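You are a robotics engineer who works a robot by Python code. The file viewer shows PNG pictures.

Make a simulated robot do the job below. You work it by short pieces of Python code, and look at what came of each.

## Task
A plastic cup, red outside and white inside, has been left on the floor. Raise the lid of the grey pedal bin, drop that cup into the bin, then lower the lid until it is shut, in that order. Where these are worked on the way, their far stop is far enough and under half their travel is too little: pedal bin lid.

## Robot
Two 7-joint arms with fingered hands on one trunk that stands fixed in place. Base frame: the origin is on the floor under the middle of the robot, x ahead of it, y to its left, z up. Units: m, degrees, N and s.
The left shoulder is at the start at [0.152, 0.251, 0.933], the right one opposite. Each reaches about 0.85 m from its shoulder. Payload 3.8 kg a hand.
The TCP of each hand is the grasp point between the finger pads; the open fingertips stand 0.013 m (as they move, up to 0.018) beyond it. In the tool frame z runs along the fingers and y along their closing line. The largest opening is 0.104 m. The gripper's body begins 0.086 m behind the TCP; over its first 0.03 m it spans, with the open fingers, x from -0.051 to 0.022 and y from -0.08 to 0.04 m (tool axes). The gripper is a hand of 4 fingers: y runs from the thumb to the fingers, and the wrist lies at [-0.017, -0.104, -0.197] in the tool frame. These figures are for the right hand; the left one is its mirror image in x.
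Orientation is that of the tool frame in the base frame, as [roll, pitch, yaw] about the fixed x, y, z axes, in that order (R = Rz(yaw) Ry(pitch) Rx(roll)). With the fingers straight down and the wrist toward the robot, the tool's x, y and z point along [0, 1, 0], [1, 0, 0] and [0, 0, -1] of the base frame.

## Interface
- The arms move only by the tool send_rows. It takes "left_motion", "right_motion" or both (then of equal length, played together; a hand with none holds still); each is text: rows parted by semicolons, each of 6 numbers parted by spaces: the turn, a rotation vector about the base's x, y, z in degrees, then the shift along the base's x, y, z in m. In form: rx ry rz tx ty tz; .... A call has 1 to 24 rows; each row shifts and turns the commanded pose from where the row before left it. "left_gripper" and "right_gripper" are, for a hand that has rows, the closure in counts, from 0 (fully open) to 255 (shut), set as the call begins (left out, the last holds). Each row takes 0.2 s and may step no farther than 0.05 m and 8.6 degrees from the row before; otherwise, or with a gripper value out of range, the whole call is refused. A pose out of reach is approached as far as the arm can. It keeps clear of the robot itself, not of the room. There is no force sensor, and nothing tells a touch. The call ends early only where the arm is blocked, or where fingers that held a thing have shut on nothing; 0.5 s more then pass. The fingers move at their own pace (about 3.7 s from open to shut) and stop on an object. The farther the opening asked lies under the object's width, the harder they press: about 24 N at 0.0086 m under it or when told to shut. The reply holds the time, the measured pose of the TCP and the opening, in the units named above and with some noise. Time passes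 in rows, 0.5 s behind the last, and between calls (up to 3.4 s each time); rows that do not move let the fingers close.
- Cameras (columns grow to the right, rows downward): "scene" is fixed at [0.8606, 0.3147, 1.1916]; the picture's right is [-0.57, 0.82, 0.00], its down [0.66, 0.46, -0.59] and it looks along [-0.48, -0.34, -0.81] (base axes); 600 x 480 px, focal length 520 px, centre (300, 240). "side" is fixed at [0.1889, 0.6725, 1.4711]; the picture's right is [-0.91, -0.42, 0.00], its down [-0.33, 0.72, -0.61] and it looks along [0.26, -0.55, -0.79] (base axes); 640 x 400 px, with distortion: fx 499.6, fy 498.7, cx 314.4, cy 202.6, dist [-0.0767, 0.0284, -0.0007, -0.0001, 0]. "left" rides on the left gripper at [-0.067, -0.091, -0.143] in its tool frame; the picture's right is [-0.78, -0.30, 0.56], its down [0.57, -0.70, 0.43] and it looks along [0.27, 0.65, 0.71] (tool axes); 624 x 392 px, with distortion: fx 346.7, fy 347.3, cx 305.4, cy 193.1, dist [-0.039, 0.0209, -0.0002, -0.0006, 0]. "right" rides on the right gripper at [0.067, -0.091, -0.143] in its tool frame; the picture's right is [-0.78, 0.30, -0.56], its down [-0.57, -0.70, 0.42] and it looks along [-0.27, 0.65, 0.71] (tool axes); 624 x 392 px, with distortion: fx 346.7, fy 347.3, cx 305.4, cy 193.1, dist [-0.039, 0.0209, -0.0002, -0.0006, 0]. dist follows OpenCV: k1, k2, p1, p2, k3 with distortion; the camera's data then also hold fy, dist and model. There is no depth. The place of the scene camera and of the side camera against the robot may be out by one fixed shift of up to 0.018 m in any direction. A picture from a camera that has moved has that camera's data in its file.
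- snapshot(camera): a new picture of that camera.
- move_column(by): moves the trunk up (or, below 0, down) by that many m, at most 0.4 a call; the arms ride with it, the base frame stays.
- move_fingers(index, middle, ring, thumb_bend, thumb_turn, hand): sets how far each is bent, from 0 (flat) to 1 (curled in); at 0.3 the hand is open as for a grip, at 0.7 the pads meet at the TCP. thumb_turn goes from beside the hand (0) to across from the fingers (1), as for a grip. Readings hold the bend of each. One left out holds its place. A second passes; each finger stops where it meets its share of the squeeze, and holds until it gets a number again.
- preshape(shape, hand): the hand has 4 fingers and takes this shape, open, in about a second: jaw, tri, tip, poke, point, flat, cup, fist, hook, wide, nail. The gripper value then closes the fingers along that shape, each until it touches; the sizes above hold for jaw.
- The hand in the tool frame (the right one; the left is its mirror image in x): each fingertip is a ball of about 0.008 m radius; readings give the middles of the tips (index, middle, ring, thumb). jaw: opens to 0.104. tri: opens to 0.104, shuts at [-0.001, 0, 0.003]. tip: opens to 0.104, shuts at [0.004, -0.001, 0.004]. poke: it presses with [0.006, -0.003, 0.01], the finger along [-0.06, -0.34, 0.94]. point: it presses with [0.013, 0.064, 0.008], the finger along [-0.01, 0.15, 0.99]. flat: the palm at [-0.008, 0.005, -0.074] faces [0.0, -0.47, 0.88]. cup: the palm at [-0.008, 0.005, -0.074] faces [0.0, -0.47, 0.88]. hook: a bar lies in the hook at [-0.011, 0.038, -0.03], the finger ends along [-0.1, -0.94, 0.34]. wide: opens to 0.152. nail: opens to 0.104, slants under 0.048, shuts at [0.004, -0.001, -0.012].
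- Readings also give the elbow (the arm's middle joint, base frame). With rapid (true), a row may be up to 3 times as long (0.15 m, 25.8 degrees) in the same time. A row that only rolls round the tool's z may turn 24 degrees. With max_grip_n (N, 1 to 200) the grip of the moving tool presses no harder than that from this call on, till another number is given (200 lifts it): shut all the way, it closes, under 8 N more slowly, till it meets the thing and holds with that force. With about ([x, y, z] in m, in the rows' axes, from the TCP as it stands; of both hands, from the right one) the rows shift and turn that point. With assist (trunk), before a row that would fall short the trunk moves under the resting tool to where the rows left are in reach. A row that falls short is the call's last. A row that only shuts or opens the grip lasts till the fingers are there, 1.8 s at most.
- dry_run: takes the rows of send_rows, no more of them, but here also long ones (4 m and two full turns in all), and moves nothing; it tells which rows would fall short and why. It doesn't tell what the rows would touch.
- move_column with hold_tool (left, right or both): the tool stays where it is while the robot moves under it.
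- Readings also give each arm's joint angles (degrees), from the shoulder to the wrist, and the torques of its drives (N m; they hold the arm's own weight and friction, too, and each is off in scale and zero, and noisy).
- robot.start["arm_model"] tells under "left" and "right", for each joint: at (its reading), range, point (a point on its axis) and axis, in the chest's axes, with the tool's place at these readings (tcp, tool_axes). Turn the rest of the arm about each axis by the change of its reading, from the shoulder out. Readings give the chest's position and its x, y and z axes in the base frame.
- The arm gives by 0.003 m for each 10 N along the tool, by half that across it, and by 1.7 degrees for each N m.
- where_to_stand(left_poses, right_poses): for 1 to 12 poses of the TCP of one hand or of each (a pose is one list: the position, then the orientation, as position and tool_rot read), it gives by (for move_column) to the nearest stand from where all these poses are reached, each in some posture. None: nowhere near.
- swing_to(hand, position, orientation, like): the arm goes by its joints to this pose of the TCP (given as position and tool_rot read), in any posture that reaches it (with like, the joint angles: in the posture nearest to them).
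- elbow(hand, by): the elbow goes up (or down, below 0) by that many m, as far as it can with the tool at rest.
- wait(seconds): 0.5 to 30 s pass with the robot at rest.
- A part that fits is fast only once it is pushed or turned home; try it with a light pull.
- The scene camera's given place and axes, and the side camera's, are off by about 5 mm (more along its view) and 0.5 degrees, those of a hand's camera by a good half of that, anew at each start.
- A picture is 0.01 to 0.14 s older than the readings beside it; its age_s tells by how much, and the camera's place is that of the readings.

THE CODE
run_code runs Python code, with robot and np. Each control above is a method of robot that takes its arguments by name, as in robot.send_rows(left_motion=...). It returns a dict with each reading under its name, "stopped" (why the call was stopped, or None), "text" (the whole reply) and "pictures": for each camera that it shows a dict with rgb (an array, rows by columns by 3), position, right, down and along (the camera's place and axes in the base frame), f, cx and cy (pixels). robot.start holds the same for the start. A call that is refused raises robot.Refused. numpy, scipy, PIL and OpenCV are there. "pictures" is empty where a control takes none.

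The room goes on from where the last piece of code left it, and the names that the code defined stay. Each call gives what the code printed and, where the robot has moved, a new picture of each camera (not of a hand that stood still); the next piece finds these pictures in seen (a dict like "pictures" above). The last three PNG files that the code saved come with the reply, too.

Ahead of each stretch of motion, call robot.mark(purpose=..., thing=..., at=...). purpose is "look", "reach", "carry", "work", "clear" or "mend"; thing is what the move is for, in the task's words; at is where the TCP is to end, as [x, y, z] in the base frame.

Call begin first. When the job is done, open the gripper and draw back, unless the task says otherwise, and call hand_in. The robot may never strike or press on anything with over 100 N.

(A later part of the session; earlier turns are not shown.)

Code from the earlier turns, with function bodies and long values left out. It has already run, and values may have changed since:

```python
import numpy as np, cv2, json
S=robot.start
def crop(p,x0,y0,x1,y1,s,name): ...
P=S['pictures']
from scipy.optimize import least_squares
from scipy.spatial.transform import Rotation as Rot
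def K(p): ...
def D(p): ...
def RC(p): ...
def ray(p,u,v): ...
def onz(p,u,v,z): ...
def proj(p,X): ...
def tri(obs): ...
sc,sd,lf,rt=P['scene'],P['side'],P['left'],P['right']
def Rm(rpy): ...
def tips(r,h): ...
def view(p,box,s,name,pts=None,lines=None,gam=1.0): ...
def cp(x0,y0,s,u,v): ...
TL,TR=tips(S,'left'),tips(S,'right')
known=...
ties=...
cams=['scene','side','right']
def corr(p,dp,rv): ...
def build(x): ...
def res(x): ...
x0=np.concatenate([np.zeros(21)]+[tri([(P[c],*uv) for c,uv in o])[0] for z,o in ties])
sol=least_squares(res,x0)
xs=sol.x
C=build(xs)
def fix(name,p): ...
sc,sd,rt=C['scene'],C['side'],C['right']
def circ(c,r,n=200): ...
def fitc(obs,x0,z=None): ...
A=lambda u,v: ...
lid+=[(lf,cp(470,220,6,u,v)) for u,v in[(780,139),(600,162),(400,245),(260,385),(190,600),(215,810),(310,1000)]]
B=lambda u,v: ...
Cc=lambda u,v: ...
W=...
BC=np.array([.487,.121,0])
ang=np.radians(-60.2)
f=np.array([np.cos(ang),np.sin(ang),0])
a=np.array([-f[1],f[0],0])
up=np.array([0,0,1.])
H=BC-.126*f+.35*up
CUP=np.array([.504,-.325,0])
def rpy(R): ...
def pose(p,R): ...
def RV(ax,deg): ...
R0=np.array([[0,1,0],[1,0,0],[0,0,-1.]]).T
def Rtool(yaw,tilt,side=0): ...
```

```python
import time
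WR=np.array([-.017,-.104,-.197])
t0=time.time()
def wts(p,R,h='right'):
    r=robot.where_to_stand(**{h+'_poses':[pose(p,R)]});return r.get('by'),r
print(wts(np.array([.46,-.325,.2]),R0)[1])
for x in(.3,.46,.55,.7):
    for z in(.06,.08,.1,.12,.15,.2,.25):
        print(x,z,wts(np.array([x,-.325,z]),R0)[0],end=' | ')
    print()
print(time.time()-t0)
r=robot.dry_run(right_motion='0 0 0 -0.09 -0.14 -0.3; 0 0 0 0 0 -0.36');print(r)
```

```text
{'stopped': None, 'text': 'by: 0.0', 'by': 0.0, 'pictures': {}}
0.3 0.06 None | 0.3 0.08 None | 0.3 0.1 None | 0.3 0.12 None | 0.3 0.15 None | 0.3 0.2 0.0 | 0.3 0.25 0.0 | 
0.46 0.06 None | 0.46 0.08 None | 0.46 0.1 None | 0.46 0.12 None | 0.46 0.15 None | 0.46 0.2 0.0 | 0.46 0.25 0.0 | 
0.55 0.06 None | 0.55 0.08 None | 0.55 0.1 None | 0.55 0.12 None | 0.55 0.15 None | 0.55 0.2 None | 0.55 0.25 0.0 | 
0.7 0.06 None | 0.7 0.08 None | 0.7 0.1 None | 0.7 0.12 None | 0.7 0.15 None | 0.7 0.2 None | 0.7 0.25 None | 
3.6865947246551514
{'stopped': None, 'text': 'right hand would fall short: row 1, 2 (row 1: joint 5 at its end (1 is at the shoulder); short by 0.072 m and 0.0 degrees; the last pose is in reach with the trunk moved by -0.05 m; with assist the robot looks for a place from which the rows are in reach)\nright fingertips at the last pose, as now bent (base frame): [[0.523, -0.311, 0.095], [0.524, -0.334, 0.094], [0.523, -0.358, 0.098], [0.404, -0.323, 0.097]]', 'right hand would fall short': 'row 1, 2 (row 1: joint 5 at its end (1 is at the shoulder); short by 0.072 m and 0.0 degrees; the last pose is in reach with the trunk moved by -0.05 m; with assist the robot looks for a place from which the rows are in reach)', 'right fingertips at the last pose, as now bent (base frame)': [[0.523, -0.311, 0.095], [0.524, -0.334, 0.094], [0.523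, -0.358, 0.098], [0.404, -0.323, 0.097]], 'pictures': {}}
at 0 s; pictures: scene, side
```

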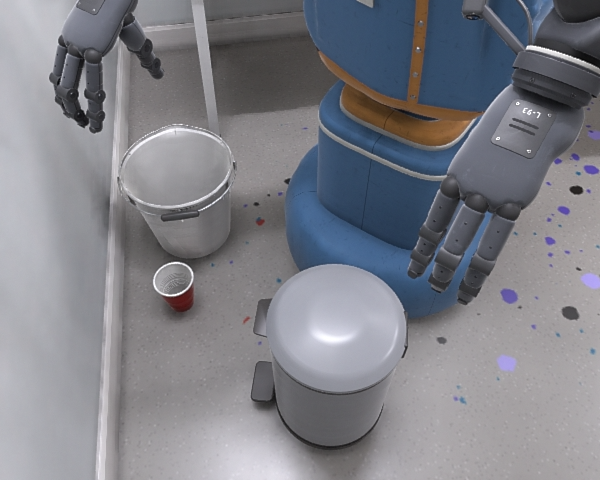

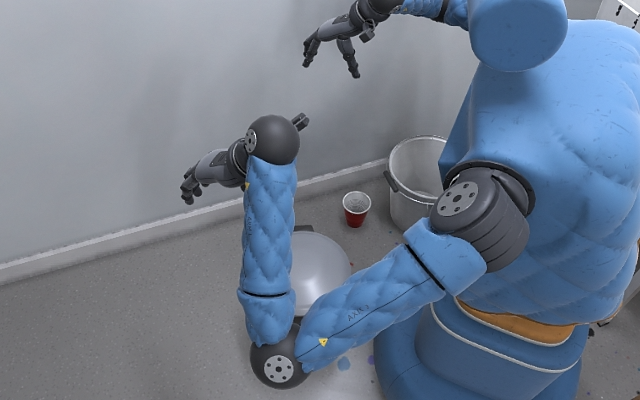

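```python
AM=S['arm_model']
def fk(h,q,chest=None):
    m=AM[h];R=np.eye(3);t=np.zeros(3);pts=[];axs=[]
    for i in range(7):
        p=np.array(m['point'][i]);ax=np.array(m['axis'][i]);ax=ax/np.linalg.norm(ax)
        pts.append(R@p+t);axs.append(R@ax)
        Ri=RV(ax,q[i]-m['at'][i]);t=R@(p-Ri@p)+t;R=R@Ri
    tcp=R@m['tcp']+t;Rt=R@np.array(m['tool_axes']).T
    cpos,cR=chest
    return cR@tcp+cpos,cR@Rt,np.array(pts)@cR.T+cpos,np.array(axs)@cR.T
def chest(r): return np.array(r['chest position']),np.array(r['chest axes']).T
for h in('left','right'):
    o=fk(h,S[h+'_joint angles'],chest(S));print(o[0],rpy(o[1]),o[2])
def cur(r,h): return np.array(r[h+'_position']),Rm(r[h+'_tool_rot'])
def rows(seq):
    out=[]
    for (p0,Ra),(p1,Rb) in zip(seq[:-1],seq[1:]):
        out.append(' '.join('%.5f'%v for v in list(Rot.from_matrix(Rb@Ra.T).as_rotvec(degrees=True))+list(p1-p0)))
    return '; '.join(out)
def dry(h,seq,r=None):
    r=r or S
    return robot.dry_run(**{h+'_motion':rows([cur(r,h)]+seq)})['text'].split('\n')[0]
for yaw,tilt,s in[(-45,0,1),(-45,10,1),(-20,10,1),(-45,0,0),(-45,-8,-1),(-70,-8,-1),(-90,-8,-1),(-70,0,0)]:
    R=Rtool(yaw,tilt);d=RV(up,yaw)@[1,0,0];p=CUP+s*.043*d+.09*up
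    print(yaw,tilt,s,p+R@WR,dry('right',[(p,R)]))
```

```text
[0.5416 0.2692 0.8004] [179.7709  -0.0808  90.053 ] [[0.1525 0.1818 0.9318]
 [0.1524 0.2508 0.9318]
 [0.2008 0.3185 0.8826]
 [0.3381 0.4701 0.7827]
 [0.3885 0.4179 0.851 ]
 [0.4363 0.2857 0.9966]
 [0.4696 0.2857 0.9528]]
[ 0.5514 -0.1826  0.7596] [179.7528   0.036   89.9518] [[ 0.1525 -0.1815  0.9318]
 [ 0.1525 -0.2505  0.9318]
 [ 0.2126 -0.3172  0.8958]
 [ 0.3761 -0.4565  0.8205]
 [ 0.4184 -0.3765  0.8623]
 [ 0.4461 -0.1992  0.9558]
 [ 0.4794 -0.1992  0.912 ]]
-45 0 1 [ 0.4488 -0.2939  0.287 ] right hand would fall short: row 1 (row 1: the arm is stretched; short by 0.098 m and 6.0 degrees; no clear posture reaches the last pose from here; with assist the robot looks for a place from which the rows are in reach)
-45 10 1 [ 0.4742 -0.3192  0.3021] right hand would fall short: row 1 (row 1: the arm is stretched; short by 0.098 m and 6.0 degrees; no clear posture reaches the last pose from here; with assist the robot looks for a place from which the rows are in reach)
-20 10 1 [ 0.4745 -0.3324  0.3021] right hand would fall short: row 1 (row 1: joint 5 at its end (1 is at the shoulder); short by 0.313 m and 11.0 degrees; no clear posture reaches the last pose from here; with assist the robot looks for a place from which the rows are in reach)
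-45 0 0 [ 0.4184 -0.2635  0.287 ] right hand would fall short: row 1 (row 1: the arm is stretched; short by 0.082 m and 5.0 degrees; no clear posture reaches the last pose from here; with assist the robot looks for a place from which the rows are in reach)
-45 -8 -1 [ 0.3694 -0.2144  0.2706] right hand would fall short: row 1 (row 1: the arm is stretched; short by 0.079 m and 5.0 degrees; no clear posture reaches the last pose from here; with assist the robot looks for a place from which the rows are in reach)
-70 -8 -1 [ 0.4287 -0.1679  0.2706] right hand would fall short: row 1 (row 1: the arm is stretched; short by 0.105 m and 11.0 degrees; no clear posture reaches the last pose from here; with assist the robot looks for a place from which the rows are in reach)
-90 -8 -1 [ 0.487  -0.1516  0.2706] right hand would fall short: row 1 (row 1: the arm is stretched; short by 0.13 m and 17.0 degrees; no clear posture reaches the last pose from here; with assist the robot looks for a place from which the rows are in reach)
-70 0 0 [ 0.4525 -0.2331  0.287 ] right hand would fall short: row 1 (row 1: the arm is stretched; short by 0.096 m and 10.0 degrees; no clear posture reaches the last pose from here; with assist the robot looks for a place from which the rows are in reach)
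at 0 s; pictures: scene, side
```

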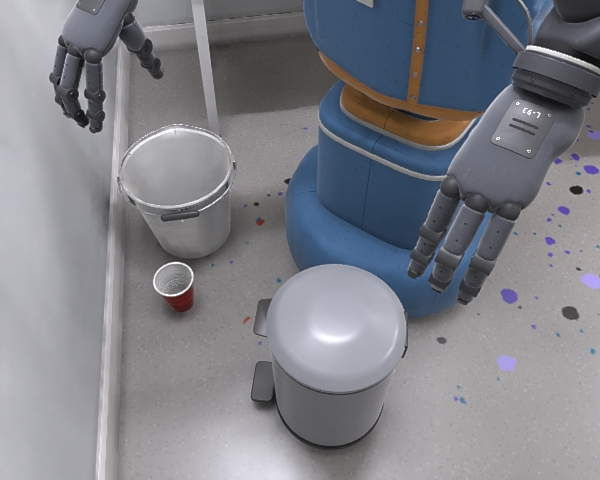

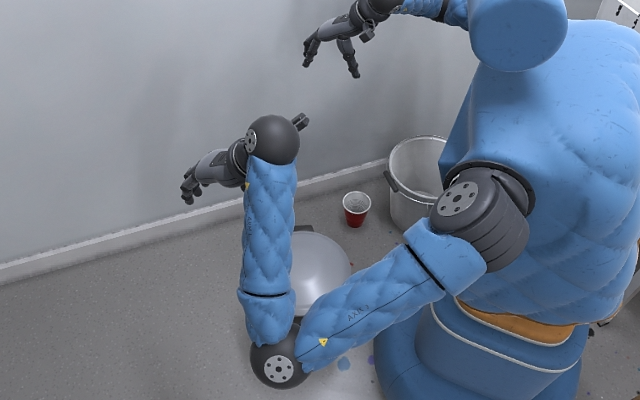

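```python
R=Rtool(-20,0);bp=[]
for wx,wy in[(.2,-.38),(.4,-.3),(.55,-.25),(.7,-.25),(.77,-.25)]:
    lo,hi=.2,.85
    for i in range(8):
        z=(lo+hi)/2;t=dry('right',[(np.array([wx,wy,z])-R@WR,R)])
        if 'no clear posture' in t: lo=z
        else: hi=z;tt=t
    bp.append([wx,wy,hi]);print(bp[-1],tt)
bp=np.array(bp)
s=least_squares(lambda x:np.linalg.norm(bp-[x[0],-.2505,x[1]],axis=1)-x[2],[.2,.88,.62]);print(s.x,s.fun)
```

```text
[0.2, -0.38, 0.27109375] right hand would fall short: row 1 (row 1: joint 5 at its end (1 is at the shoulder); short by 0.543 m and 15.0 degrees; the last pose is in reach with the trunk moved by -0.05 m; with assist the robot looks for a place from which the rows are in reach)
[0.4, -0.3, 0.29902343750000004] right hand would fall short: row 1 (row 1: joint 3, 5 at its end (1 is at the shoulder); short by 0.397 m and 12.0 degrees; the last pose is in reach with the trunk moved by -0.05 m; with assist the robot looks for a place from which the rows are in reach)
[0.55, -0.25, 0.3802734375000001] right hand would fall short: row 1 (row 1: the arm is stretched; short by 0.063 m and 2.0 degrees; the last pose is in reach with the trunk moved by -0.05 m; with assist the robot looks for a place from which the rows are in reach)
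[0.7, -0.25, 0.5376953125] right hand would fall short: row 1 (row 1: the arm is stretched; short by 0.056 m and 2.0 degrees; the last pose is in reach with the trunk moved by -0.05 m; with assist the robot looks for a place from which the rows are in reach)
[0.77, -0.25, 0.6798828125] right hand would fall short: row 1 (row 1: the arm is stretched; short by 0.045 m and 2.0 degrees; the last pose is in reach with the trunk moved by -0.05 m; with assist the robot looks for a place from which the rows are in reach)
[0.1779 0.8827 0.6258] [-0.0002  0.0007 -0.0006  0.      0.0001]
at 0 s; pictures: scene, side
```

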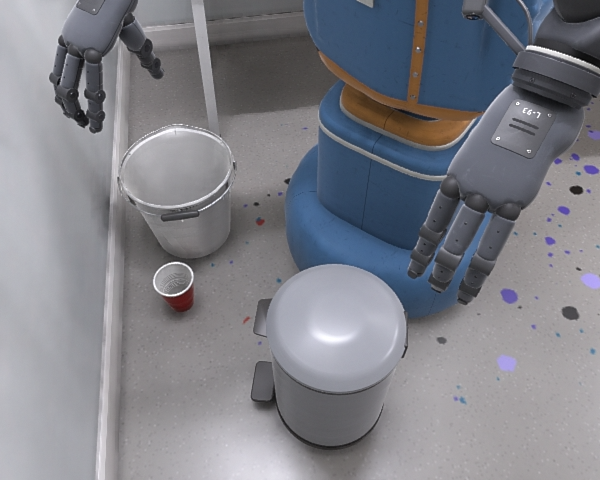

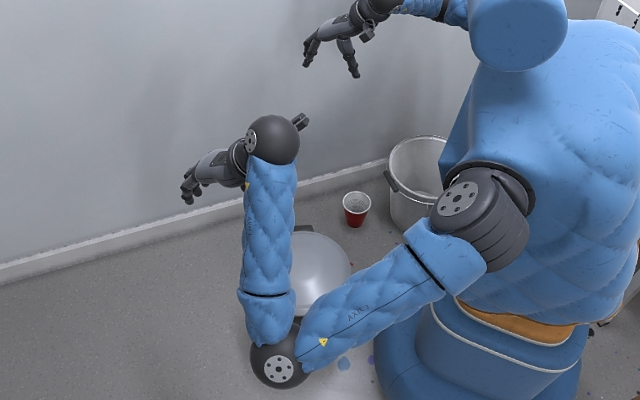

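```python
CH=(np.array([.185,0,.849]),RV([0,1,0],28.6))
LIM=np.array(AM['left']['range'])
def ik(h,p,R,q0,ch,w=.002,mid=.0):
    def fn(q):
        t,Rt,pts,_=fk(h,q,ch)
        e=Rot.from_matrix(Rt@R.T).as_rotvec()
        m=np.minimum(q-LIM[:,0],LIM[:,1]-q)
        return np.r_[(t-p)*100,e*30,(q-q0)*w,np.maximum(0,15-m)*.004]
    s=least_squares(fn,np.clip(q0,LIM[:,0]+.01,LIM[:,1]-.01),bounds=(LIM[:,0],LIM[:,1]))
    return s.x,np.linalg.norm(s.fun[:3])/100,np.degrees(np.linalg.norm(s.fun[3:6])/30)
def lerp(A,B,n,ease=False):
    rv=Rot.from_matrix(B[1]@A[1].T).as_rotvec();o=[]
    for t in np.arange(1,n+1)/n:
        if ease:t=t*t*(3-2*t)
        o.append((A[0]+(B[0]-A[0])*t,Rot.from_rotvec(rv*t).as_matrix()@A[1]))
    return o
def sim(h,seq,q,ch,every=1):
    q=np.array(q,float)
    for i,(p,R) in enumerate(seq):
        q,e,er=ik(h,p,R,q,ch);pts=fk(h,q,ch)[2]
        if i%every==every-1 or i==len(seq)-1: print(i,np.round(p,3),np.round(q),'err %.3f %.1f'%(e,er),'elb',np.round(pts[3],2),'wr',np.round(pts[5],2))
    return q
def lidpt(th,r,n,s=0): # r from the hinge along the lid, n above the lid plane, s along the hinge
    return H+RV(a,-th)@(r*f+n*up)+s*a
print(lidpt(0,.27,0),lidpt(90,.27,0))
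pl,Rl=cur(S,'left');pl=pl+[.03,0,-.09]
for ph0,ph1 in[(45,30),(50,40)]:
    q=sim('left',lerp((pl,Rl),(lidpt(0,.26,0),Rtool(-60,ph0)),10),S['left_joint angles'],CH,3)
    q=sim('left',[(lidpt(th,.26,0),Rtool(-60,ph0+(ph1-ph0)*th/90)) for th in range(10,101,10)],q,CH)
pr,Rr=cur(S,'right');pr=pr+[.03,0,-.09]
G=(CUP+.043*RV(up,-45)@[1,0,0]+.092*up,Rtool(-45,0))
G1=(G[0]+.1*up,G[1])
q=sim('right',lerp((pr,Rr),G1,10)+lerp(G1,G,3),S['right_joint angles'],CH,2)
for yaw in(0,45):
    G2=(np.array([.54,-.22,.48]),Rtool(-15,0));G3=(np.array([.5,.1,.48])+.043*RV(up,yaw)@[1,0,0],Rtool(yaw,0))
    sim('right',lerp(G,G2,8)+lerp(G2,G3,8)+lerp(G3,(G3[0]-.1*up,G3[1]),2),q,CH,2)
```

```text
[ 0.5586 -0.004   0.35  ] [0.4244 0.2303 0.62  ]
2 [0.569 0.19  0.6  ] [  79.   44.  -50.  129.   51. -103.   46.] err 0.000 0.0 elb [0.4  0.46 0.7 ] wr [0.51 0.2  0.82]
5 [0.562 0.111 0.493] [ 79.  28. -66. 110.  48. -98.  32.] err 0.000 0.0 elb [0.44 0.38 0.66] wr [0.56 0.11 0.72]
8 [0.556 0.031 0.386] [ 78.   6. -77.  76.  49. -91.  12.] err 0.000 0.0 elb [0.45 0.26 0.64] wr [ 0.59 -0.    0.6 ]
9 [0.554 0.005 0.35 ] [ 78.  -4. -80.  58.  49. -87.   2.] err 0.000 0.0 elb [0.45 0.2  0.64] wr [ 0.6  -0.04  0.56]
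0 [0.552 0.008 0.395] [ 80.   1. -77.  70.  51. -93.   6.] err 0.000 0.0 elb [0.46 0.23 0.65] wr [ 0.6  -0.03  0.61]
1 [0.546 0.018 0.439] [ 82.   6. -75.  82.  53. -98.  10.] err 0.000 0.0 elb [0.46 0.25 0.65] wr [ 0.59 -0.02  0.66]
2 [0.536 0.035 0.48 ] [  84.   11.  -74.   92.   57. -102.   14.] err 0.000 0.0 elb [0.47 0.28 0.67] wr [0.57 0.   0.7 ]
3 [0.523 0.058 0.517] [  88.   17.  -74.  103.   63. -103.   19.] err 0.000 0.0 elb [0.48 0.31 0.69] wr [0.56 0.03 0.74]
4 [0.507 0.085 0.549] [  92.   23.  -74.  112.   69. -103.   23.] err 0.000 0.0 elb [0.48 0.35 0.71] wr [0.54 0.06 0.77]
5 [0.489 0.118 0.575] [  95.   31.  -73.  122.   74. -102.   26.] err 0.000 0.0 elb [0.47 0.39 0.73] wr [0.52 0.1  0.8 ]
6 [0.469 0.153 0.594] [  96.   39.  -71.  130.   78. -101.   27.] err 0.000 0.0 elb [0.45 0.43 0.75] wr [0.49 0.14 0.82]
7 [0.447 0.191 0.606] [ 95.  48. -68. 138.  80. -99.  25.] err 0.000 0.0 elb [0.42 0.47 0.76] wr [0.47 0.19 0.83]
8 [0.424 0.23  0.61 ] [ 93.  60. -65. 144.  83. -95.  21.] err 0.002 0.3 elb [0.37 0.52 0.77] wr [0.45 0.23 0.83]
9 [0.402 0.27  0.606] [ 93.  72. -67. 144.  86. -88.  10.] err 0.018 2.5 elb [0.32 0.55 0.8 ] wr [0.44 0.28 0.83]
2 [0.569 0.19  0.6  ] [  81.   43.  -52.  128.   53. -104.   47.] err 0.000 0.0 elb [0.41 0.46 0.71] wr [0.52 0.2  0.82]
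5 [0.562 0.111 0.493] [ 82.  27. -69. 107.  51. -99.  33.] err 0.000 0.0 elb [0.45 0.37 0.67] wr [0.56 0.1  0.72]
8 [0.556 0.031 0.386] [ 81.   3. -80.  70.  51. -93.  11.] err 0.000 0.0 elb [0.46 0.24 0.65] wr [ 0.6  -0.02  0.6 ]
9 [0.554 0.005 0.35 ] [ 80.  -8. -82.  49.  52. -88.  -0.] err 0.000 0.0 elb [0.45 0.17 0.65] wr [ 0.61 -0.06  0.56]
0 [0.552 0.008 0.395] [ 82.  -3. -80.  62.  54. -95.   5.] err 0.000 0.0 elb [0.46 0.2  0.66] wr [ 0.61 -0.05  0.6 ]
1 [0.546 0.018 0.439] [  84.    2.  -78.   74.   56. -101.    9.] err 0.000 0.0 elb [0.47 0.23 0.67] wr [ 0.6  -0.04  0.65]
2 [0.536 0.035 0.48 ] [  88.    7.  -79.   85.   62. -103.   15.] err 0.000 0.0 elb [0.48 0.26 0.68] wr [ 0.59 -0.02  0.69]
3 [0.523 0.058 0.517] [  93.   13.  -80.   96.   69. -104.   20.] err 0.000 0.0 elb [0.49 0.3  0.71] wr [0.57 0.01 0.73]
4 [0.507 0.085 0.549] [  98.   20.  -81.  106.   75. -103.   24.] err 0.000 0.0 elb [0.49 0.33 0.74] wr [0.55 0.04 0.76]
5 [0.489 0.118 0.575] [ 102.   27.  -82.  115.   80. -102.   27.] err 0.000 0.0 elb [0.49 0.37 0.76] wr [0.53 0.07 0.79]
6 [0.469 0.153 0.594] [ 104.   35.  -81.  124.   84. -102.   29.] err 0.000 0.0 elb [0.47 0.41 0.78] wr [0.51 0.11 0.81]
7 [0.447 0.191 0.606] [ 105.   43.  -80.  133.   86. -101.   28.] err 0.000 0.0 elb [0.45 0.45 0.79] wr [0.49 0.16 0.82]
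8 [0.424 0.23  0.61 ] [105.  53. -79. 140.  86. -99.  26.] err 0.000 0.0 elb [0.41 0.49 0.8 ] wr [0.46 0.2  0.83]
9 [0.402 0.27  0.606] [104.  64. -78. 144.  86. -96.  19.] err 0.006 0.8 elb [0.36 0.53 0.8 ] wr [0.45 0.24 0.82]
1 [ 0.575 -0.217  0.572] [  73.   51.  -56.  137. -149.   99. -105.] err 0.000 0.0 elb [ 0.36 -0.49  0.7 ] wr [ 0.47 -0.22  0.77]
3 [ 0.565 -0.251  0.477] [  67.   57.  -69.  131. -162.   88.  -92.] err 0.000 0.0 elb [ 0.33 -0.5   0.69] wr [ 0.46 -0.24  0.67]
5 [ 0.555 -0.286  0.382] [ 103.   50. -128.  119. -164.   74.  -52.] err 0.000 0.0 elb [ 0.41 -0.48  0.76] wr [ 0.45 -0.25  0.58]
7 [ 0.545 -0.321  0.287] [ 101.   36. -145.  101. -164.   65.  -27.] err 0.000 0.0 elb [ 0.45 -0.43  0.74] wr [ 0.45 -0.27  0.48]
9 [ 0.534 -0.355  0.192] [  84.   32. -139.   78. -164.   57.  -23.] err 0.000 0.0 elb [ 0.42 -0.4   0.66] wr [ 0.45 -0.29  0.39]
11 [ 0.534 -0.355  0.125] [  73.   23. -138.   54. -163.   47.  -22.] err 0.000 0.0 elb [ 0.4  -0.36  0.61] wr [ 0.45 -0.29  0.32]
12 [ 0.534 -0.355  0.092] [  65.   16. -137.   35. -159.   38.  -24.] err 0.000 0.0 elb [ 0.37 -0.32  0.58] wr [ 0.45 -0.29  0.29]
1 [ 0.536 -0.322  0.189] [  87.   25. -147.   78. -164.   57.  -19.] err 0.001 0.3 elb [ 0.44 -0.37  0.67] wr [ 0.44 -0.27  0.39]
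3 [ 0.537 -0.288  0.286] [ 102.   31. -147.  103. -164.   67.  -28.] err 0.002 0.9 elb [ 0.46 -0.4   0.74] wr [ 0.44 -0.25  0.48]
5 [ 0.539 -0.254  0.383] [ 111.   41. -140.  122. -164.   75.  -42.] err 0.000 0.0 elb [ 0.45 -0.45  0.79] wr [ 0.44 -0.23  0.58]
7 [ 0.54 -0.22  0.48] [ 122.   45. -133.  135. -155.   79.  -55.] err 0.000 0.0 elb [ 0.44 -0.46  0.84] wr [ 0.43 -0.21  0.68]
9 [ 0.541 -0.14   0.48 ] [ 118.   30. -127.  131. -148.   84.  -51.] err 0.000 0.0 elb [ 0.49 -0.39  0.82] wr [ 0.44 -0.14  0.68]
11 [ 0.542 -0.06   0.48 ] [ 116.   17. -122.  124. -143.   87.  -52.] err 0.000 0.0 elb [ 0.51 -0.32  0.81] wr [ 0.44 -0.06  0.68]
13 [0.542 0.02  0.48 ] [ 113.    4. -117.  113. -139.   87.  -55.] err 0.000 0.0 elb [ 0.52 -0.25  0.8 ] wr [0.44 0.01 0.68]
15 [0.543 0.1   0.48 ] [ 111.   -7. -114.  100. -136.   85.  -61.] err 0.000 0.0 elb [ 0.51 -0.18  0.79] wr [0.44 0.08 0.68]
17 [0.543 0.1   0.38 ] [  99.  -10. -122.   87. -146.   78.  -60.] err 0.000 0.0 elb [ 0.49 -0.17  0.73] wr [0.44 0.08 0.58]
1 [ 0.536 -0.322  0.189] [  87.   25. -147.   78. -164.   57.  -19.] err 0.001 0.3 elb [ 0.44 -0.37  0.67] wr [ 0.44 -0.27  0.39]
3 [ 0.537 -0.288  0.286] [ 102.   31. -147.  103. -164.   67.  -28.] err 0.002 0.9 elb [ 0.46 -0.4   0.74] wr [ 0.44 -0.25  0.48]
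5 [ 0.539 -0.254  0.383] [ 111.   41. -140.  122. -164.   75.  -42.] err 0.000 0.0 elb [ 0.45 -0.45  0.79] wr [ 0.44 -0.23  0.58]
7 [ 0.54 -0.22  0.48] [ 122.   45. -133.  135. -155.   79.  -55.] err 0.000 0.0 elb [ 0.44 -0.46  0.84] wr [ 0.43 -0.21  0.68]
9 [ 0.538 -0.132  0.48 ] [ 121.   31. -131.  133. -153.   77.  -58.] err 0.000 0.0 elb [ 0.49 -0.4   0.84] wr [ 0.43 -0.15  0.68]
11 [ 0.535 -0.045  0.48 ] [ 121.   18. -128.  126. -151.   70.  -64.] err 0.000 0.0 elb [ 0.51 -0.33  0.84] wr [ 0.44 -0.09  0.68]
13 [0.533 0.043 0.48 ] [ 121.    6. -125.  116. -147.   61.  -74.] err 0.000 0.0 elb [ 0.52 -0.26  0.84] wr [ 0.45 -0.02  0.68]
15 [0.53 0.13 0.48] [ 122.   -5. -124.  103. -141.   48.  -87.] err 0.000 0.0 elb [ 0.52 -0.2   0.84] wr [0.47 0.04 0.68]
17 [0.53 0.13 0.38] [ 107.   -8. -130.   90. -153.   44.  -85.] err 0.000 0.0 elb [ 0.51 -0.19  0.76] wr [0.47 0.04 0.58]
at 0 s; pictures: none, as the robot has not moved
```

```python
robot.mark(purpose='reach',thing='pedal bin lid',at=[.556,0.0,.34])
r=robot.move_column(by=-.09);print(r['text'])
for h in('left','right'): print(fk(h,r[h+'_joint angles'],chest(r))[2][[1,3,5]])
```

```text
time: 1.7
left_position: [0.5459, 0.2692, 0.7092]
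left_tool_rot: [180.0, 0.0, 90.0]
left_gripper_width: 0.1037
left_shape: jaw
left_bend: [0.3, 0.3, 0.3, 0.3, 0.98]
left_fingertips: [[-0.0127, 0.0589, 0.003], [0.0106, 0.0597, 0.0041], [0.0345, 0.0606, -0.0009], [-0.0002, -0.0596, 0.001]]
left_joint angles: [72.0, 51.0, -17.4, 143.5, 58.5, -115.4, 54.6]
left_joint torques: [8.4, 6.1, 3.16, 0.57, -0.79, 0.43, -0.09]
left_elbow: [0.3607, 0.4951, 0.7078]
right_position: [0.5531, -0.1818, 0.6693]
right_tool_rot: [179.9, 0.1, 89.9]
right_gripper_width: 0.1036
right_shape: jaw
right_bend: [0.3, 0.3, 0.3, 0.3, 0.98]
right_fingertips: [[0.0116, 0.0587, 0.0028], [-0.0106, 0.0605, 0.0039], [-0.0355, 0.0602, 0.0007], [-0.0004, -0.0592, 0.0007]]
right_joint angles: [94.2, 49.0, -57.4, 142.6, -127.8, 106.1, -103.3]
right_joint torques: [7.73, 1.86, 7.37, 0.78, -1.18, -0.27, 0.05]
right_elbow: [0.413, -0.4763, 0.7611]
trunk travel left (down, up): [0.0, 0.756]
chest position: [0.1829, 0.001, 0.8479]
chest axes: [[0.8784, -0.0001, -0.4779], [0.0, 1.0, -0.0002], [0.4779, 0.0002, 0.8784]]
[[0.1959 0.2515 0.8405]
 [0.3614 0.4965 0.7085]
 [0.4356 0.2864 0.908 ]]
[[ 0.1959 -0.2498  0.8405]
 [ 0.4127 -0.4768  0.7613]
 [ 0.4453 -0.1991  0.8672]]
at 2 s; pictures: scene, right, left, side
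```

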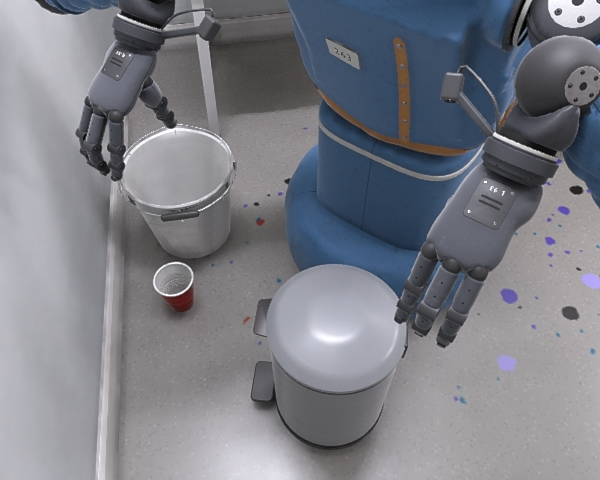

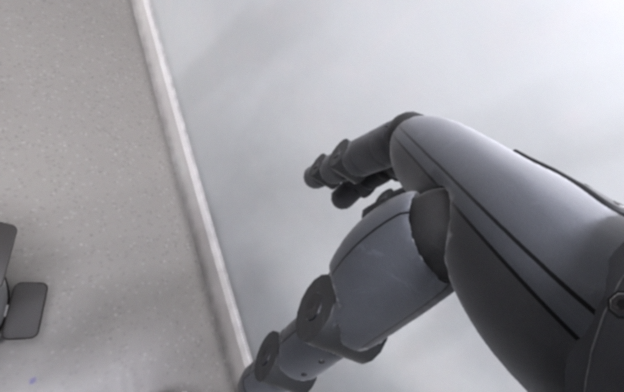

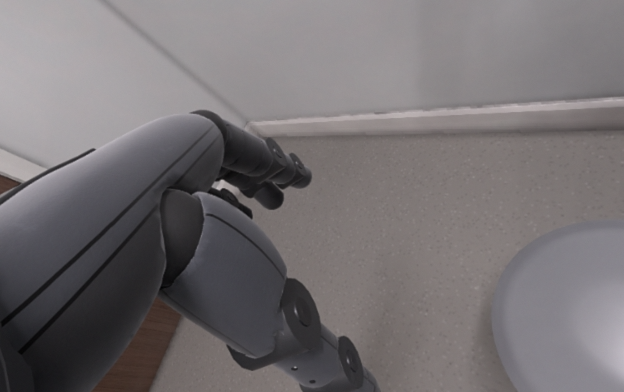

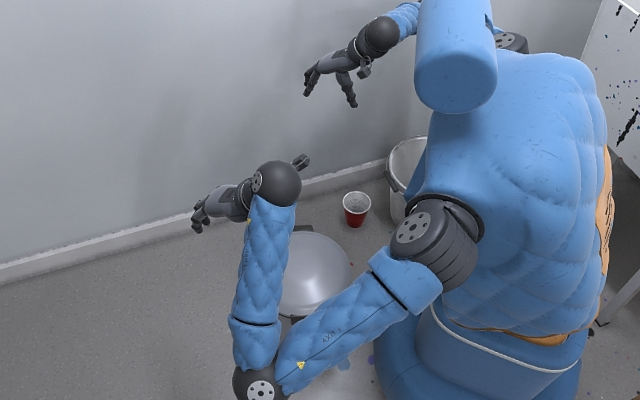

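```python
CH=chest(r)
def binc(X): d=np.array(X)-BC; return np.array([d@f,d@a,d[2]])
for z in(.35,.355):
    print('tab',z,[binc(onz(sc,*cp(240,285,16,u,v),z)) for u,v in[(292,280),(212,730),(430,838),(515,213)]])
    print('   rt',[binc(onz(rt,*cp(0,220,6,u,v),z)) for u,v in[(128,215),(60,470),(0,155)]], 'sd',binc(onz(sd,*cp(200,200,5,510,126),z)))
print('shoulder',fitc([A(240,400),A(835,440),A(540,662),A(330,580),A(760,595),A(540,140)]+[(lf,cp(470,220,6,u,v)) for u,v in[(780,195),(255,600),(430,300)]],[.49,.12,.37,.11]))
sd1=fix('side',seen['side'])
view(sd1,(270,215,360,335),9,'a.png',[H,H+.03*a,H-.03*a,BC+.39*up],[circ(BC+.35*up,.126)],gam=.7)
for yaw,tilt,side in[(-45,0,0),(-55,0,0),(-50,5,0),(-60,0,0),(-50,0,5),(-50,0,-5)]:
    G=(CUP+.043*RV(up,yaw)@[1,0,0]+.092*up,Rtool(yaw,tilt,side));G1=(G[0]+.08*up,G[1])
    w=G[0]+G[1]@WR
    print(yaw,tilt,side,w,np.linalg.norm(w-[.196,-.25,.8405]),dry('right',lerp(cur(r,'right'),G1,14)+lerp(G1,G,3),r))
```

```text
tab 0.35 [array([ 0.1448, -0.0303,  0.35  ]), array([0.1456, 0.0266, 0.35  ]), array([0.1199, 0.0373, 0.35  ]), array([ 0.1204, -0.0413,  0.35  ])]
   rt [array([0.1446, 0.0276, 0.35  ]), array([ 0.1433, -0.0257,  0.35  ]), array([0.1212, 0.0394, 0.35  ])] sd [ 0.1483 -0.0065  0.35  ]
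tab 0.355 [array([ 0.144 , -0.0276,  0.355 ]), array([0.1448, 0.029 , 0.355 ]), array([0.1193, 0.0397, 0.355 ]), array([ 0.1198, -0.0385,  0.355 ])]
   rt [array([0.145 , 0.0261, 0.355 ]), array([ 0.1437, -0.0267,  0.355 ]), array([0.1219, 0.0378, 0.355 ])] sd [ 0.1448 -0.0063  0.355 ]
shoulder (array([0.4885, 0.1241, 0.3809, 0.102 ]), array([ 2.2, -0.6, -2.1, -0.2,  1.1, -0.7, -0.7,  2.2, -1.2,  0. ]))
-45 0 0 [ 0.4488 -0.2939  0.289 ] 0.6082838799620762 every row is in reach
-55 0 0 [ 0.4551 -0.2848  0.289 ] 0.6103177535737673 every row is in reach
-50 5 0 [ 0.4631 -0.3027  0.2973] 0.6075713399621402 every row is in reach
-60 0 0 [ 0.4588 -0.2807  0.289 ] 0.611674014101418 every row is in reach
-50 0 5 [ 0.4387 -0.3002  0.2868] 0.6066494554953434 right hand would fall short: row 9 (row 9: joint 3, 5 at its end (1 is at the shoulder); short by 0.02 m and 2.0 degrees; another posture of the arm reaches the last pose; with assist the robot looks for a place from which the rows are in reach)
-50 0 -5 [ 0.465  -0.2781  0.2897] 0.6135802683758883 every row is in reach
at 2 s; pictures: scene, side, a.png
```

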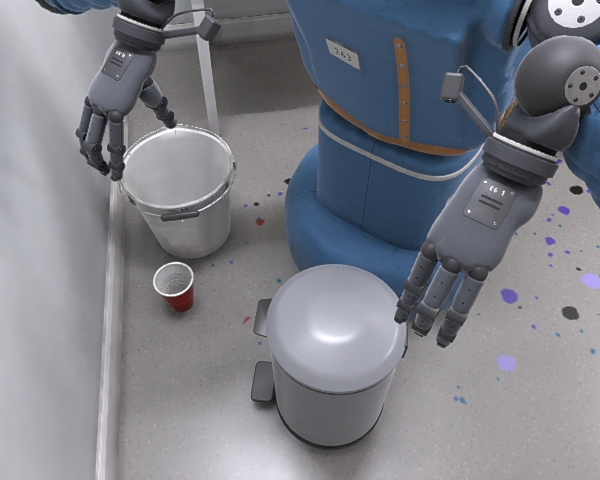

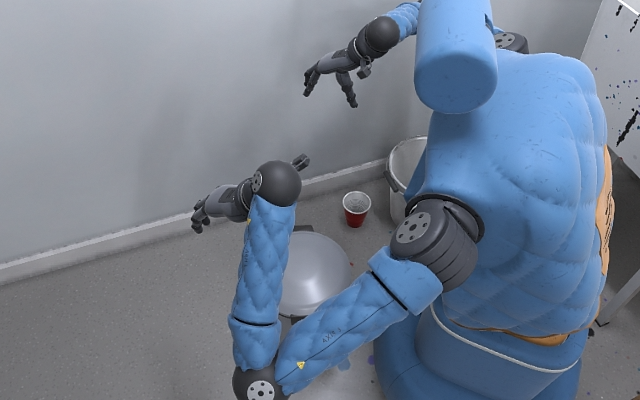

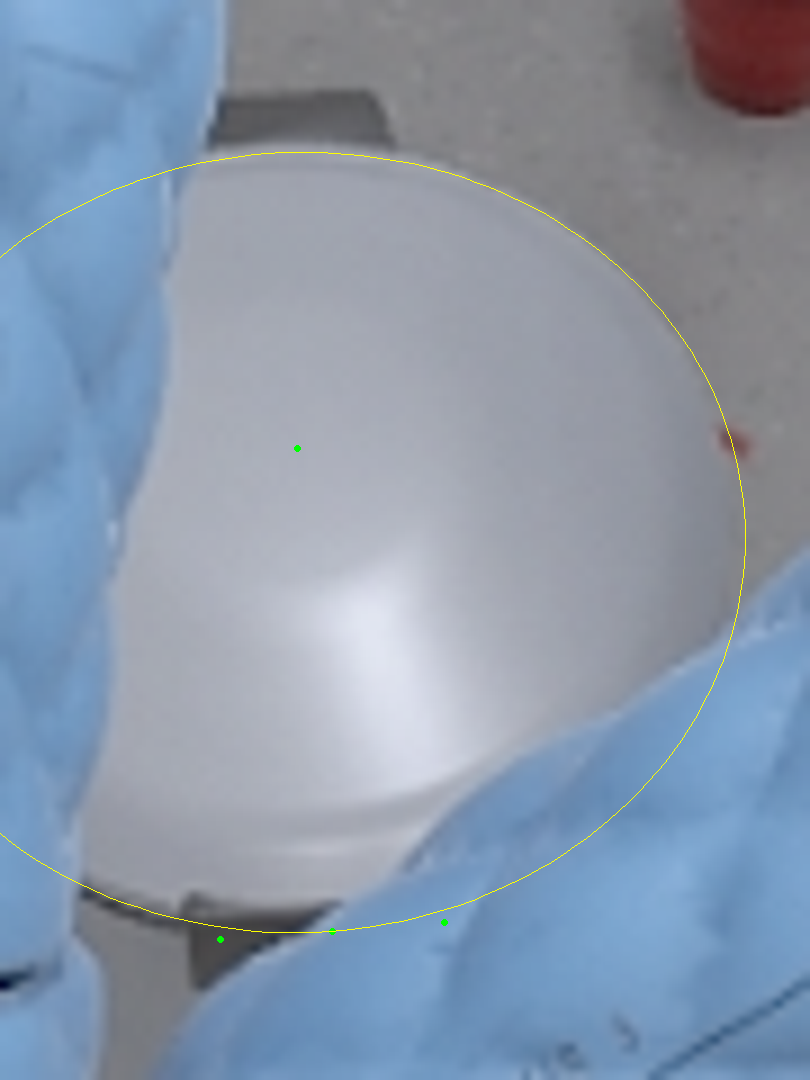

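```python
H=BC-.126*f+.354*up
def bez(A,ctrl,B,n,ease=True):
    rv=Rot.from_matrix(B[1]@A[1].T).as_rotvec();o=[]
    for t in np.arange(1,n+1)/n:
        if ease:t=.4*t+.6*t*t*(3-2*t)
        pts=[A[0]]+list(ctrl)+[B[0]]
        while len(pts)>1: pts=[p+(q-p)*t for p,q in zip(pts[:-1],pts[1:])]
        o.append((pts[0],Rot.from_rotvec(rv*t).as_matrix()@A[1]))
    return o
RL=Rtool(-60.2,55)
def ltcp(ff,z,R=RL,tip=np.array([.011,.043,.005])): return BC+ff*f+z*up+.003*a-R@tip
L1=(ltcp(.17,.368),RL)
GY=-52;RG=Rtool(GY,4);gd=RV(up,GY)@[1,0,0]
G=(CUP+.043*gd+.092*up,RG);G1=(G[0]-.065*RG[:,2],RG)
cl,cr=cur(r,'left'),cur(r,'right')
sl=bez(cl,[L1[0]+.14*up],L1,18);sr=bez(cr,[G1[0]+.25*up+np.array([.02,.06,0])],G1,18)
for p,R in sl[-7:]: print(binc(p+R@[.011,.043,.005]),binc(p+R@[0,-.043,.003]))
t=robot.dry_run(left_motion=rows([cl]+sl),right_motion=rows([cr]+sr))['text'];print(t)
if 'fall short' not in t:
    robot.mark(purpose='reach',thing='pedal bin lid (left hand) and plastic cup (right hand)',at=[float(v) for v in L1[0]])
    r=robot.send_rows(left_motion=rows([cl]+sl),right_motion=rows([cr]+sr),left_gripper=83,right_gripper=140);print(r['text'])
```

```text
[0.1532 0.0255 0.459 ] [ 0.0959 -0.0097  0.5139]
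[0.161  0.0185 0.4381] [ 0.1049 -0.0112  0.4972]
[0.1661 0.0131 0.4191] [ 0.1117 -0.0116  0.4818]
[0.1691 0.009  0.4022] [ 0.1164 -0.0112  0.4681]
[0.1703 0.0061 0.3879] [ 0.1195 -0.0103  0.4563]
[0.1704 0.0042 0.3764] [ 0.1213 -0.0091  0.4467]
[0.17  0.003 0.368] [ 0.1223 -0.008   0.4396]
every row is in reach
left fingertips at the last pose, as now bent (base frame): [[0.558, -0.046, 0.356], [0.578, -0.035, 0.355], [0.6, -0.025, 0.357], [0.535, 0.018, 0.455]]
right fingertips at the last pose, as now bent (base frame): [[0.58, -0.402, 0.149], [0.562, -0.417, 0.148], [0.543, -0.432, 0.152], [0.497, -0.316, 0.159]]
time: 6.6
left_position: [0.5542, -0.011, 0.4046]
left_tool_rot: [-125.2, 0.2, 29.8]
left_gripper_width: 0.0717
left_shape: jaw
left_bend: [0.43, 0.43, 0.43, 0.42, 0.99]
left_fingertips: [[-0.0104, 0.0425, 0.004], [0.0111, 0.043, 0.0034], [0.0325, 0.043, 0.0003], [-0.0006, -0.0438, 0.0031]]
left_joint angles: [89.6, -11.6, -90.5, 49.6, 65.8, -93.8, 4.2]
left_joint torques: [14.07, -3.13, 3.31, 2.62, -0.06, -0.41, -0.13]
left_elbow: [0.4681, 0.1571, 0.6892]
right_position: [0.536, -0.3627, 0.156]
right_tool_rot: [-175.9, -0.1, 37.9]
right_gripper_width: 0.0466
right_shape: jaw
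right_bend: [0.52, 0.52, 0.52, 0.52, 1.0]
right_fingertips: [[0.0101, 0.0311, 0.0043], [-0.0115, 0.032, 0.0043], [-0.0327, 0.0323, 0.0013], [-0.0003, -0.0323, 0.0032]]
right_joint angles: [75.0, 33.1, -124.1, 66.8, -160.4, 51.2, -31.3]
right_joint torques: [7.5, 3.32, 3.31, 1.01, -0.44, 0.92, 0.08]
right_elbow: [0.3912, -0.4052, 0.6315]
left joints allow a turn about the tool's z of: [20.0, -60.0]
right joints allow a turn about the tool's z of: [70.0, -10.0]
trunk travel left (down, up): [0.0, 0.756]
chest position: [0.1842, -0.001, 0.8473]
chest axes: [[0.8776, 0.0006, -0.4794], [0.0, 1.0, 0.0013], [0.4794, -0.0011, 0.8776]]
at 7 s; pictures: scene, right, left, side
```

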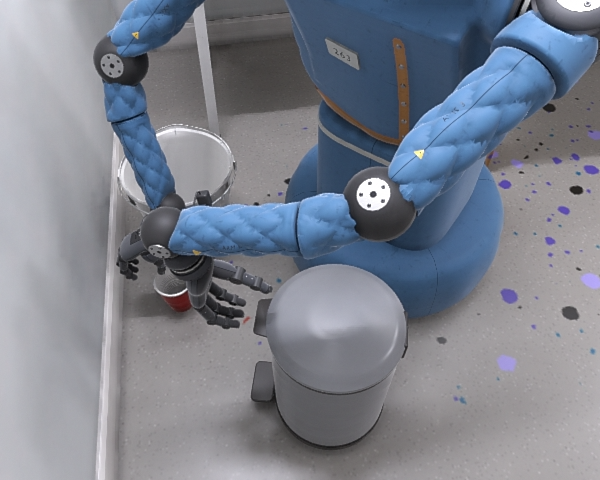

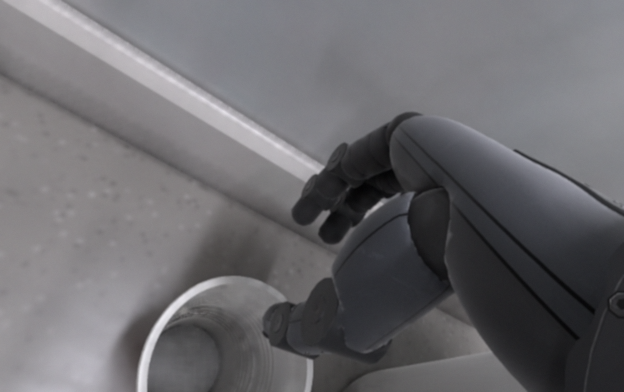

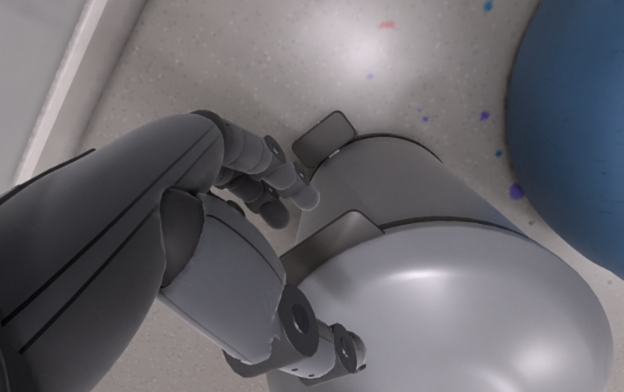

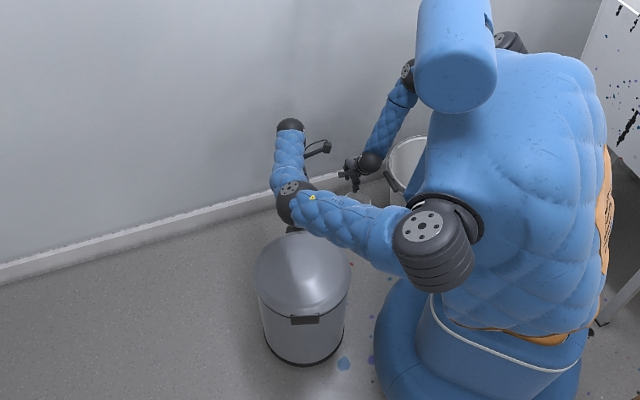

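```python
def tabline(th=0,n=.001): return np.array([lidpt(th,rr,n,s) for rr,s in[(.246,-.039),(.271,-.033),(.271,.033),(.246,.039)]])
def lidline(th=0,n=0): return np.array([lidpt(th,.126+.126*np.cos(t),n,.126*np.sin(t)) for t in np.linspace(0,2*np.pi,90)])
V={k:fix(k,p) for k,p in seen.items()}
view(V['left'],(230,90,460,300),5,'a.png',np.vstack([tips(r,'left'),xs[21:].reshape(-1,3)[[3,7,8]]]),[tabline()],gam=.7)
view(V['right'],(110,170,400,392),4,'b.png',tips(r,'right'),[circ(CUP+.112*up,.049)],gam=.7)
view(V['side'],(245,215,365,375),7,'c.png',[H,H+.033*a,H-.033*a],[lidline(),circ(BC,.127)],gam=.7)
print([binc(t) for t in tips(r,'left')])
V1=V
```

```text
[array([ 0.1692, -0.0178,  0.3676]), array([0.1699, 0.0037, 0.3675]), array([0.1725, 0.0251, 0.3692]), array([ 0.1202, -0.0078,  0.4386])]
at 7 s; pictures: a.png, b.png, c.png
```

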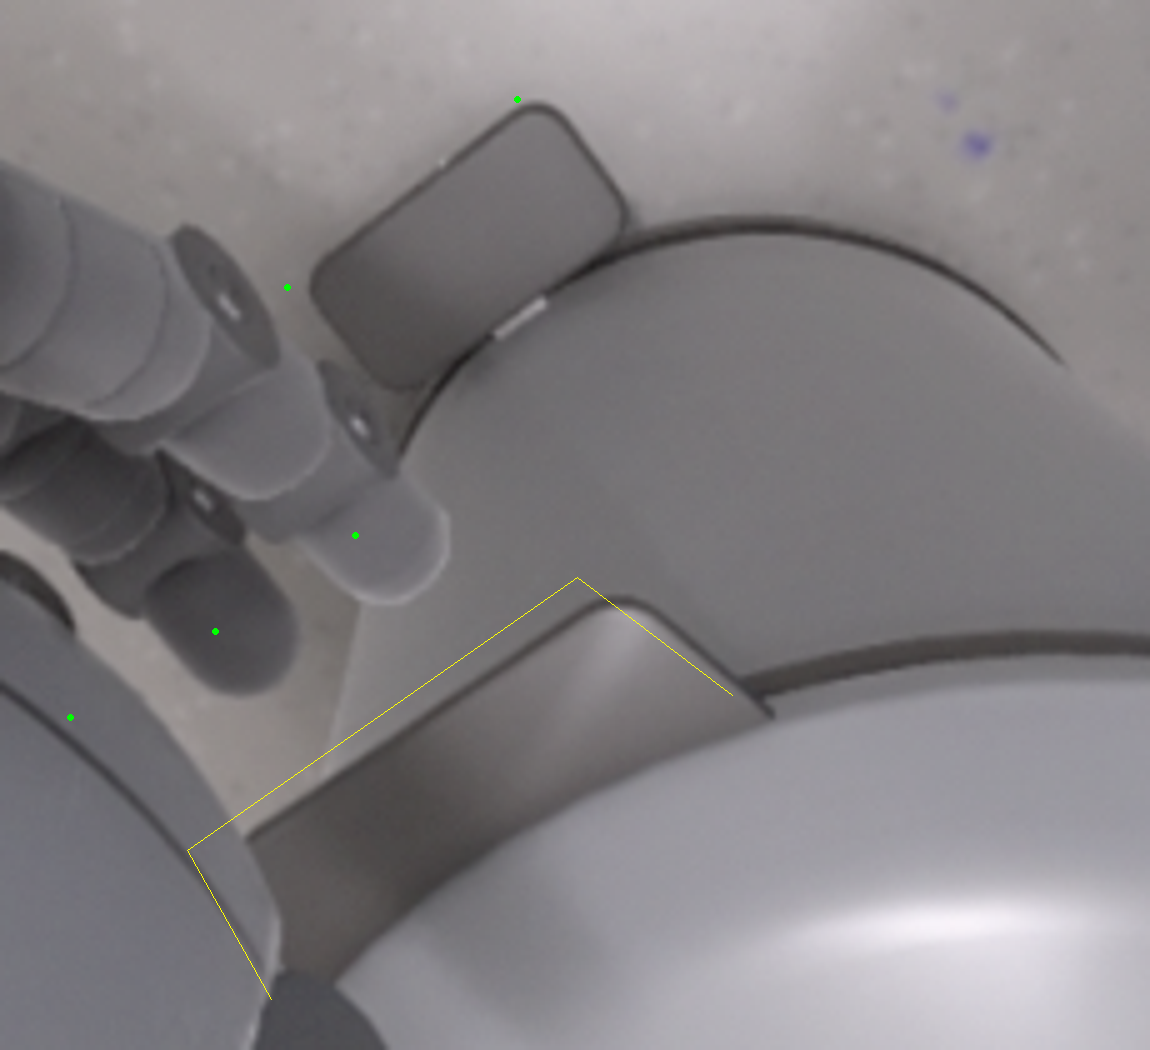

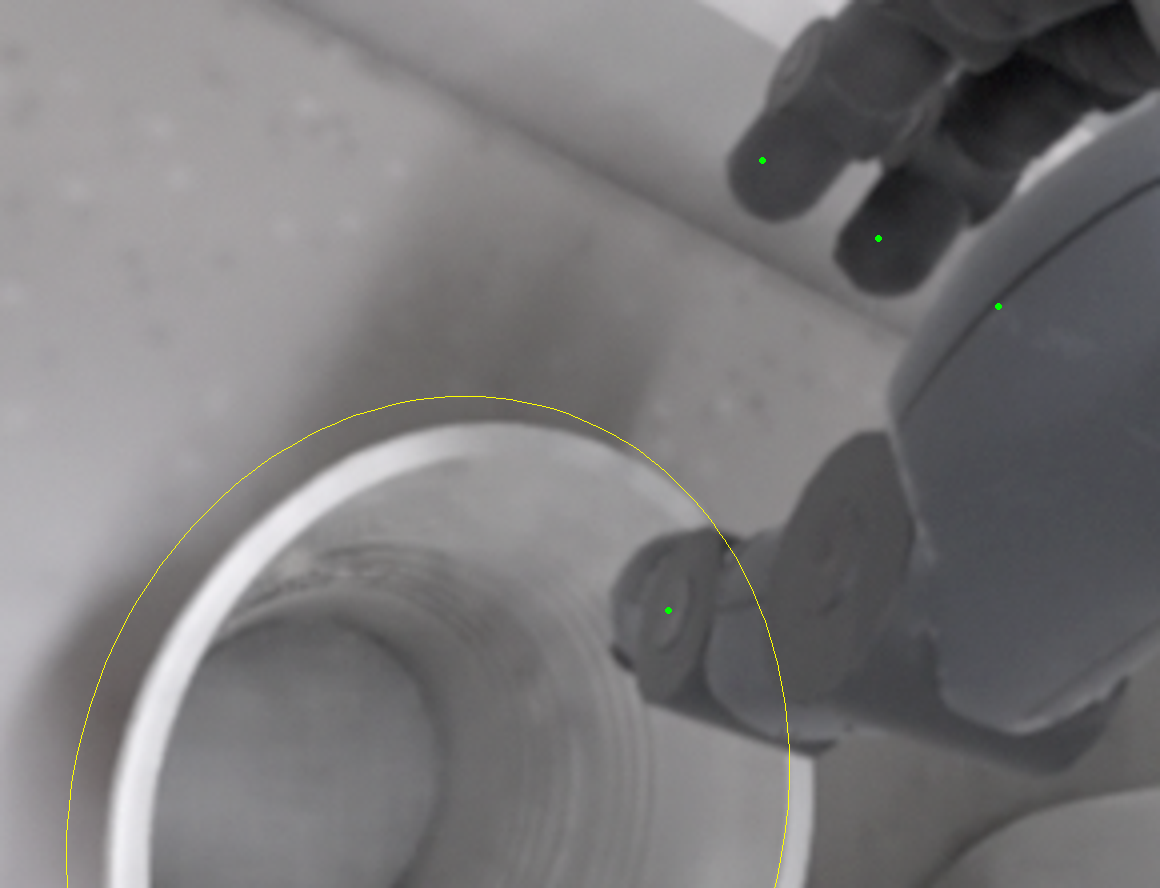

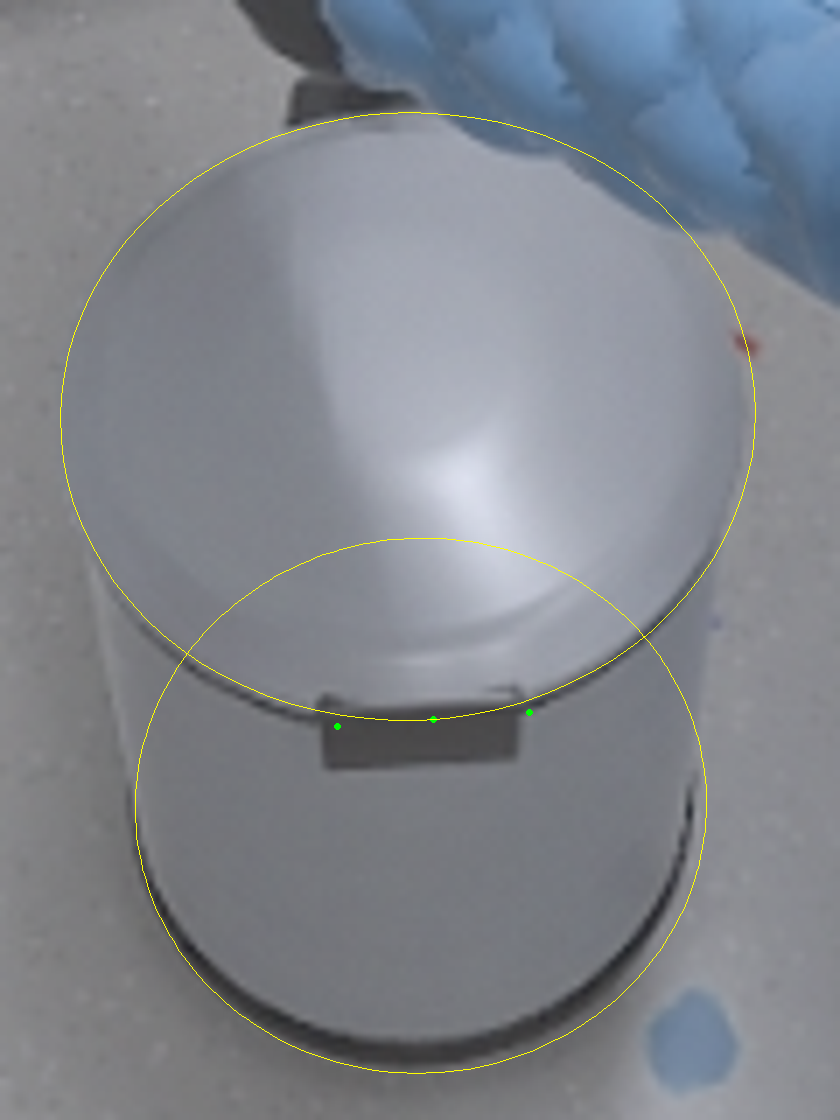

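```python
H=BC-.122*f+.355*up
def tabline(th=0,n=0): return np.array([lidpt(th,rr,n,s) for rr,s in[(.242,-.039),(.267,-.033),(.267,.033),(.242,.039)]])
def lidline(th=0,n=0): return np.array([lidpt(th,.122+.123*np.cos(t),n,.123*np.sin(t)) for t in np.linspace(0,2*np.pi,90)])
tip=np.array([.011,.043,.0037])
sl=[(ltcp(ff,z,tip=tip),RL) for ff,z in[(.165,.358),(.157,.346),(.148,.337),(.140,.333),(.135,.334)]]
sl+=[(lidpt(th,rr,-.012,.003)-RL@tip,RL) for th,rr in[(-.5,.257),(2,.257),(5,.2565),(9,.256),(13.5,.255),(18,.255),(23,.255),(28,.255),(32,.255),(35,.255)]]
t=robot.dry_run(left_motion=rows([L1]+sl))['text'];print(t)
if 'fall short' not in t:
    robot.mark(purpose='work',thing='pedal bin lid',at=[float(v) for v in sl[-1][0]])
    r=robot.send_rows(left_motion=rows([L1]+sl));print(r['text']);LC=sl[-1]
```

```text
every row is in reach
left fingertips at the last pose, as now bent (base frame): [[0.515, 0.03, 0.491], [0.534, 0.041, 0.491], [0.555, 0.049, 0.494], [0.501, 0.078, 0.563]]
time: 10.1
left_position: [0.5166, 0.0545, 0.5296]
left_tool_rot: [-125.1, 0.1, 29.8]
left_gripper_width: 0.0712
left_shape: jaw
left_bend: [0.43, 0.43, 0.43, 0.42, 0.99]
left_fingertips: [[-0.0104, 0.0425, 0.004], [0.0111, 0.043, 0.0034], [0.0325, 0.043, 0.0003], [-0.0006, -0.0438, 0.0031]]
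left_joint angles: [105.3, 7.9, -93.8, 89.8, 83.8, -100.9, 23.0]
left_joint torques: [15.05, 0.18, 6.04, 1.69, 0.11, -0.55, -0.11]
left_elbow: [0.5085, 0.2679, 0.7674]
right_position: [0.535, -0.3629, 0.1556]
right_tool_rot: [-175.9, -0.1, 37.9]
right_gripper_width: 0.0466
right_shape: jaw
right_bend: [0.52, 0.52, 0.52, 0.52, 1.0]
right_fingertips: [[0.0101, 0.0311, 0.0043], [-0.0115, 0.032, 0.0043], [-0.0327, 0.0323, 0.0013], [-0.0003, -0.0323, 0.0032]]
right_joint angles: [74.9, 33.0, -124.1, 66.7, -160.4, 51.2, -31.2]
right_joint torques: [7.04, 2.77, 3.09, 0.88, -0.4, 0.89, 0.06]
right_elbow: [0.3912, -0.4052, 0.6335]
left joints allow a turn about the tool's z of: [80.0, -90.0]
trunk travel left (down, up): [0.0, 0.756]
chest position: [0.184, 0.0005, 0.8493]
chest axes: [[0.878, 0.0004, -0.4786], [0.0, 1.0, 0.0009], [0.4786, -0.0008, 0.878]]
at 10 s; pictures: scene, left, side
```

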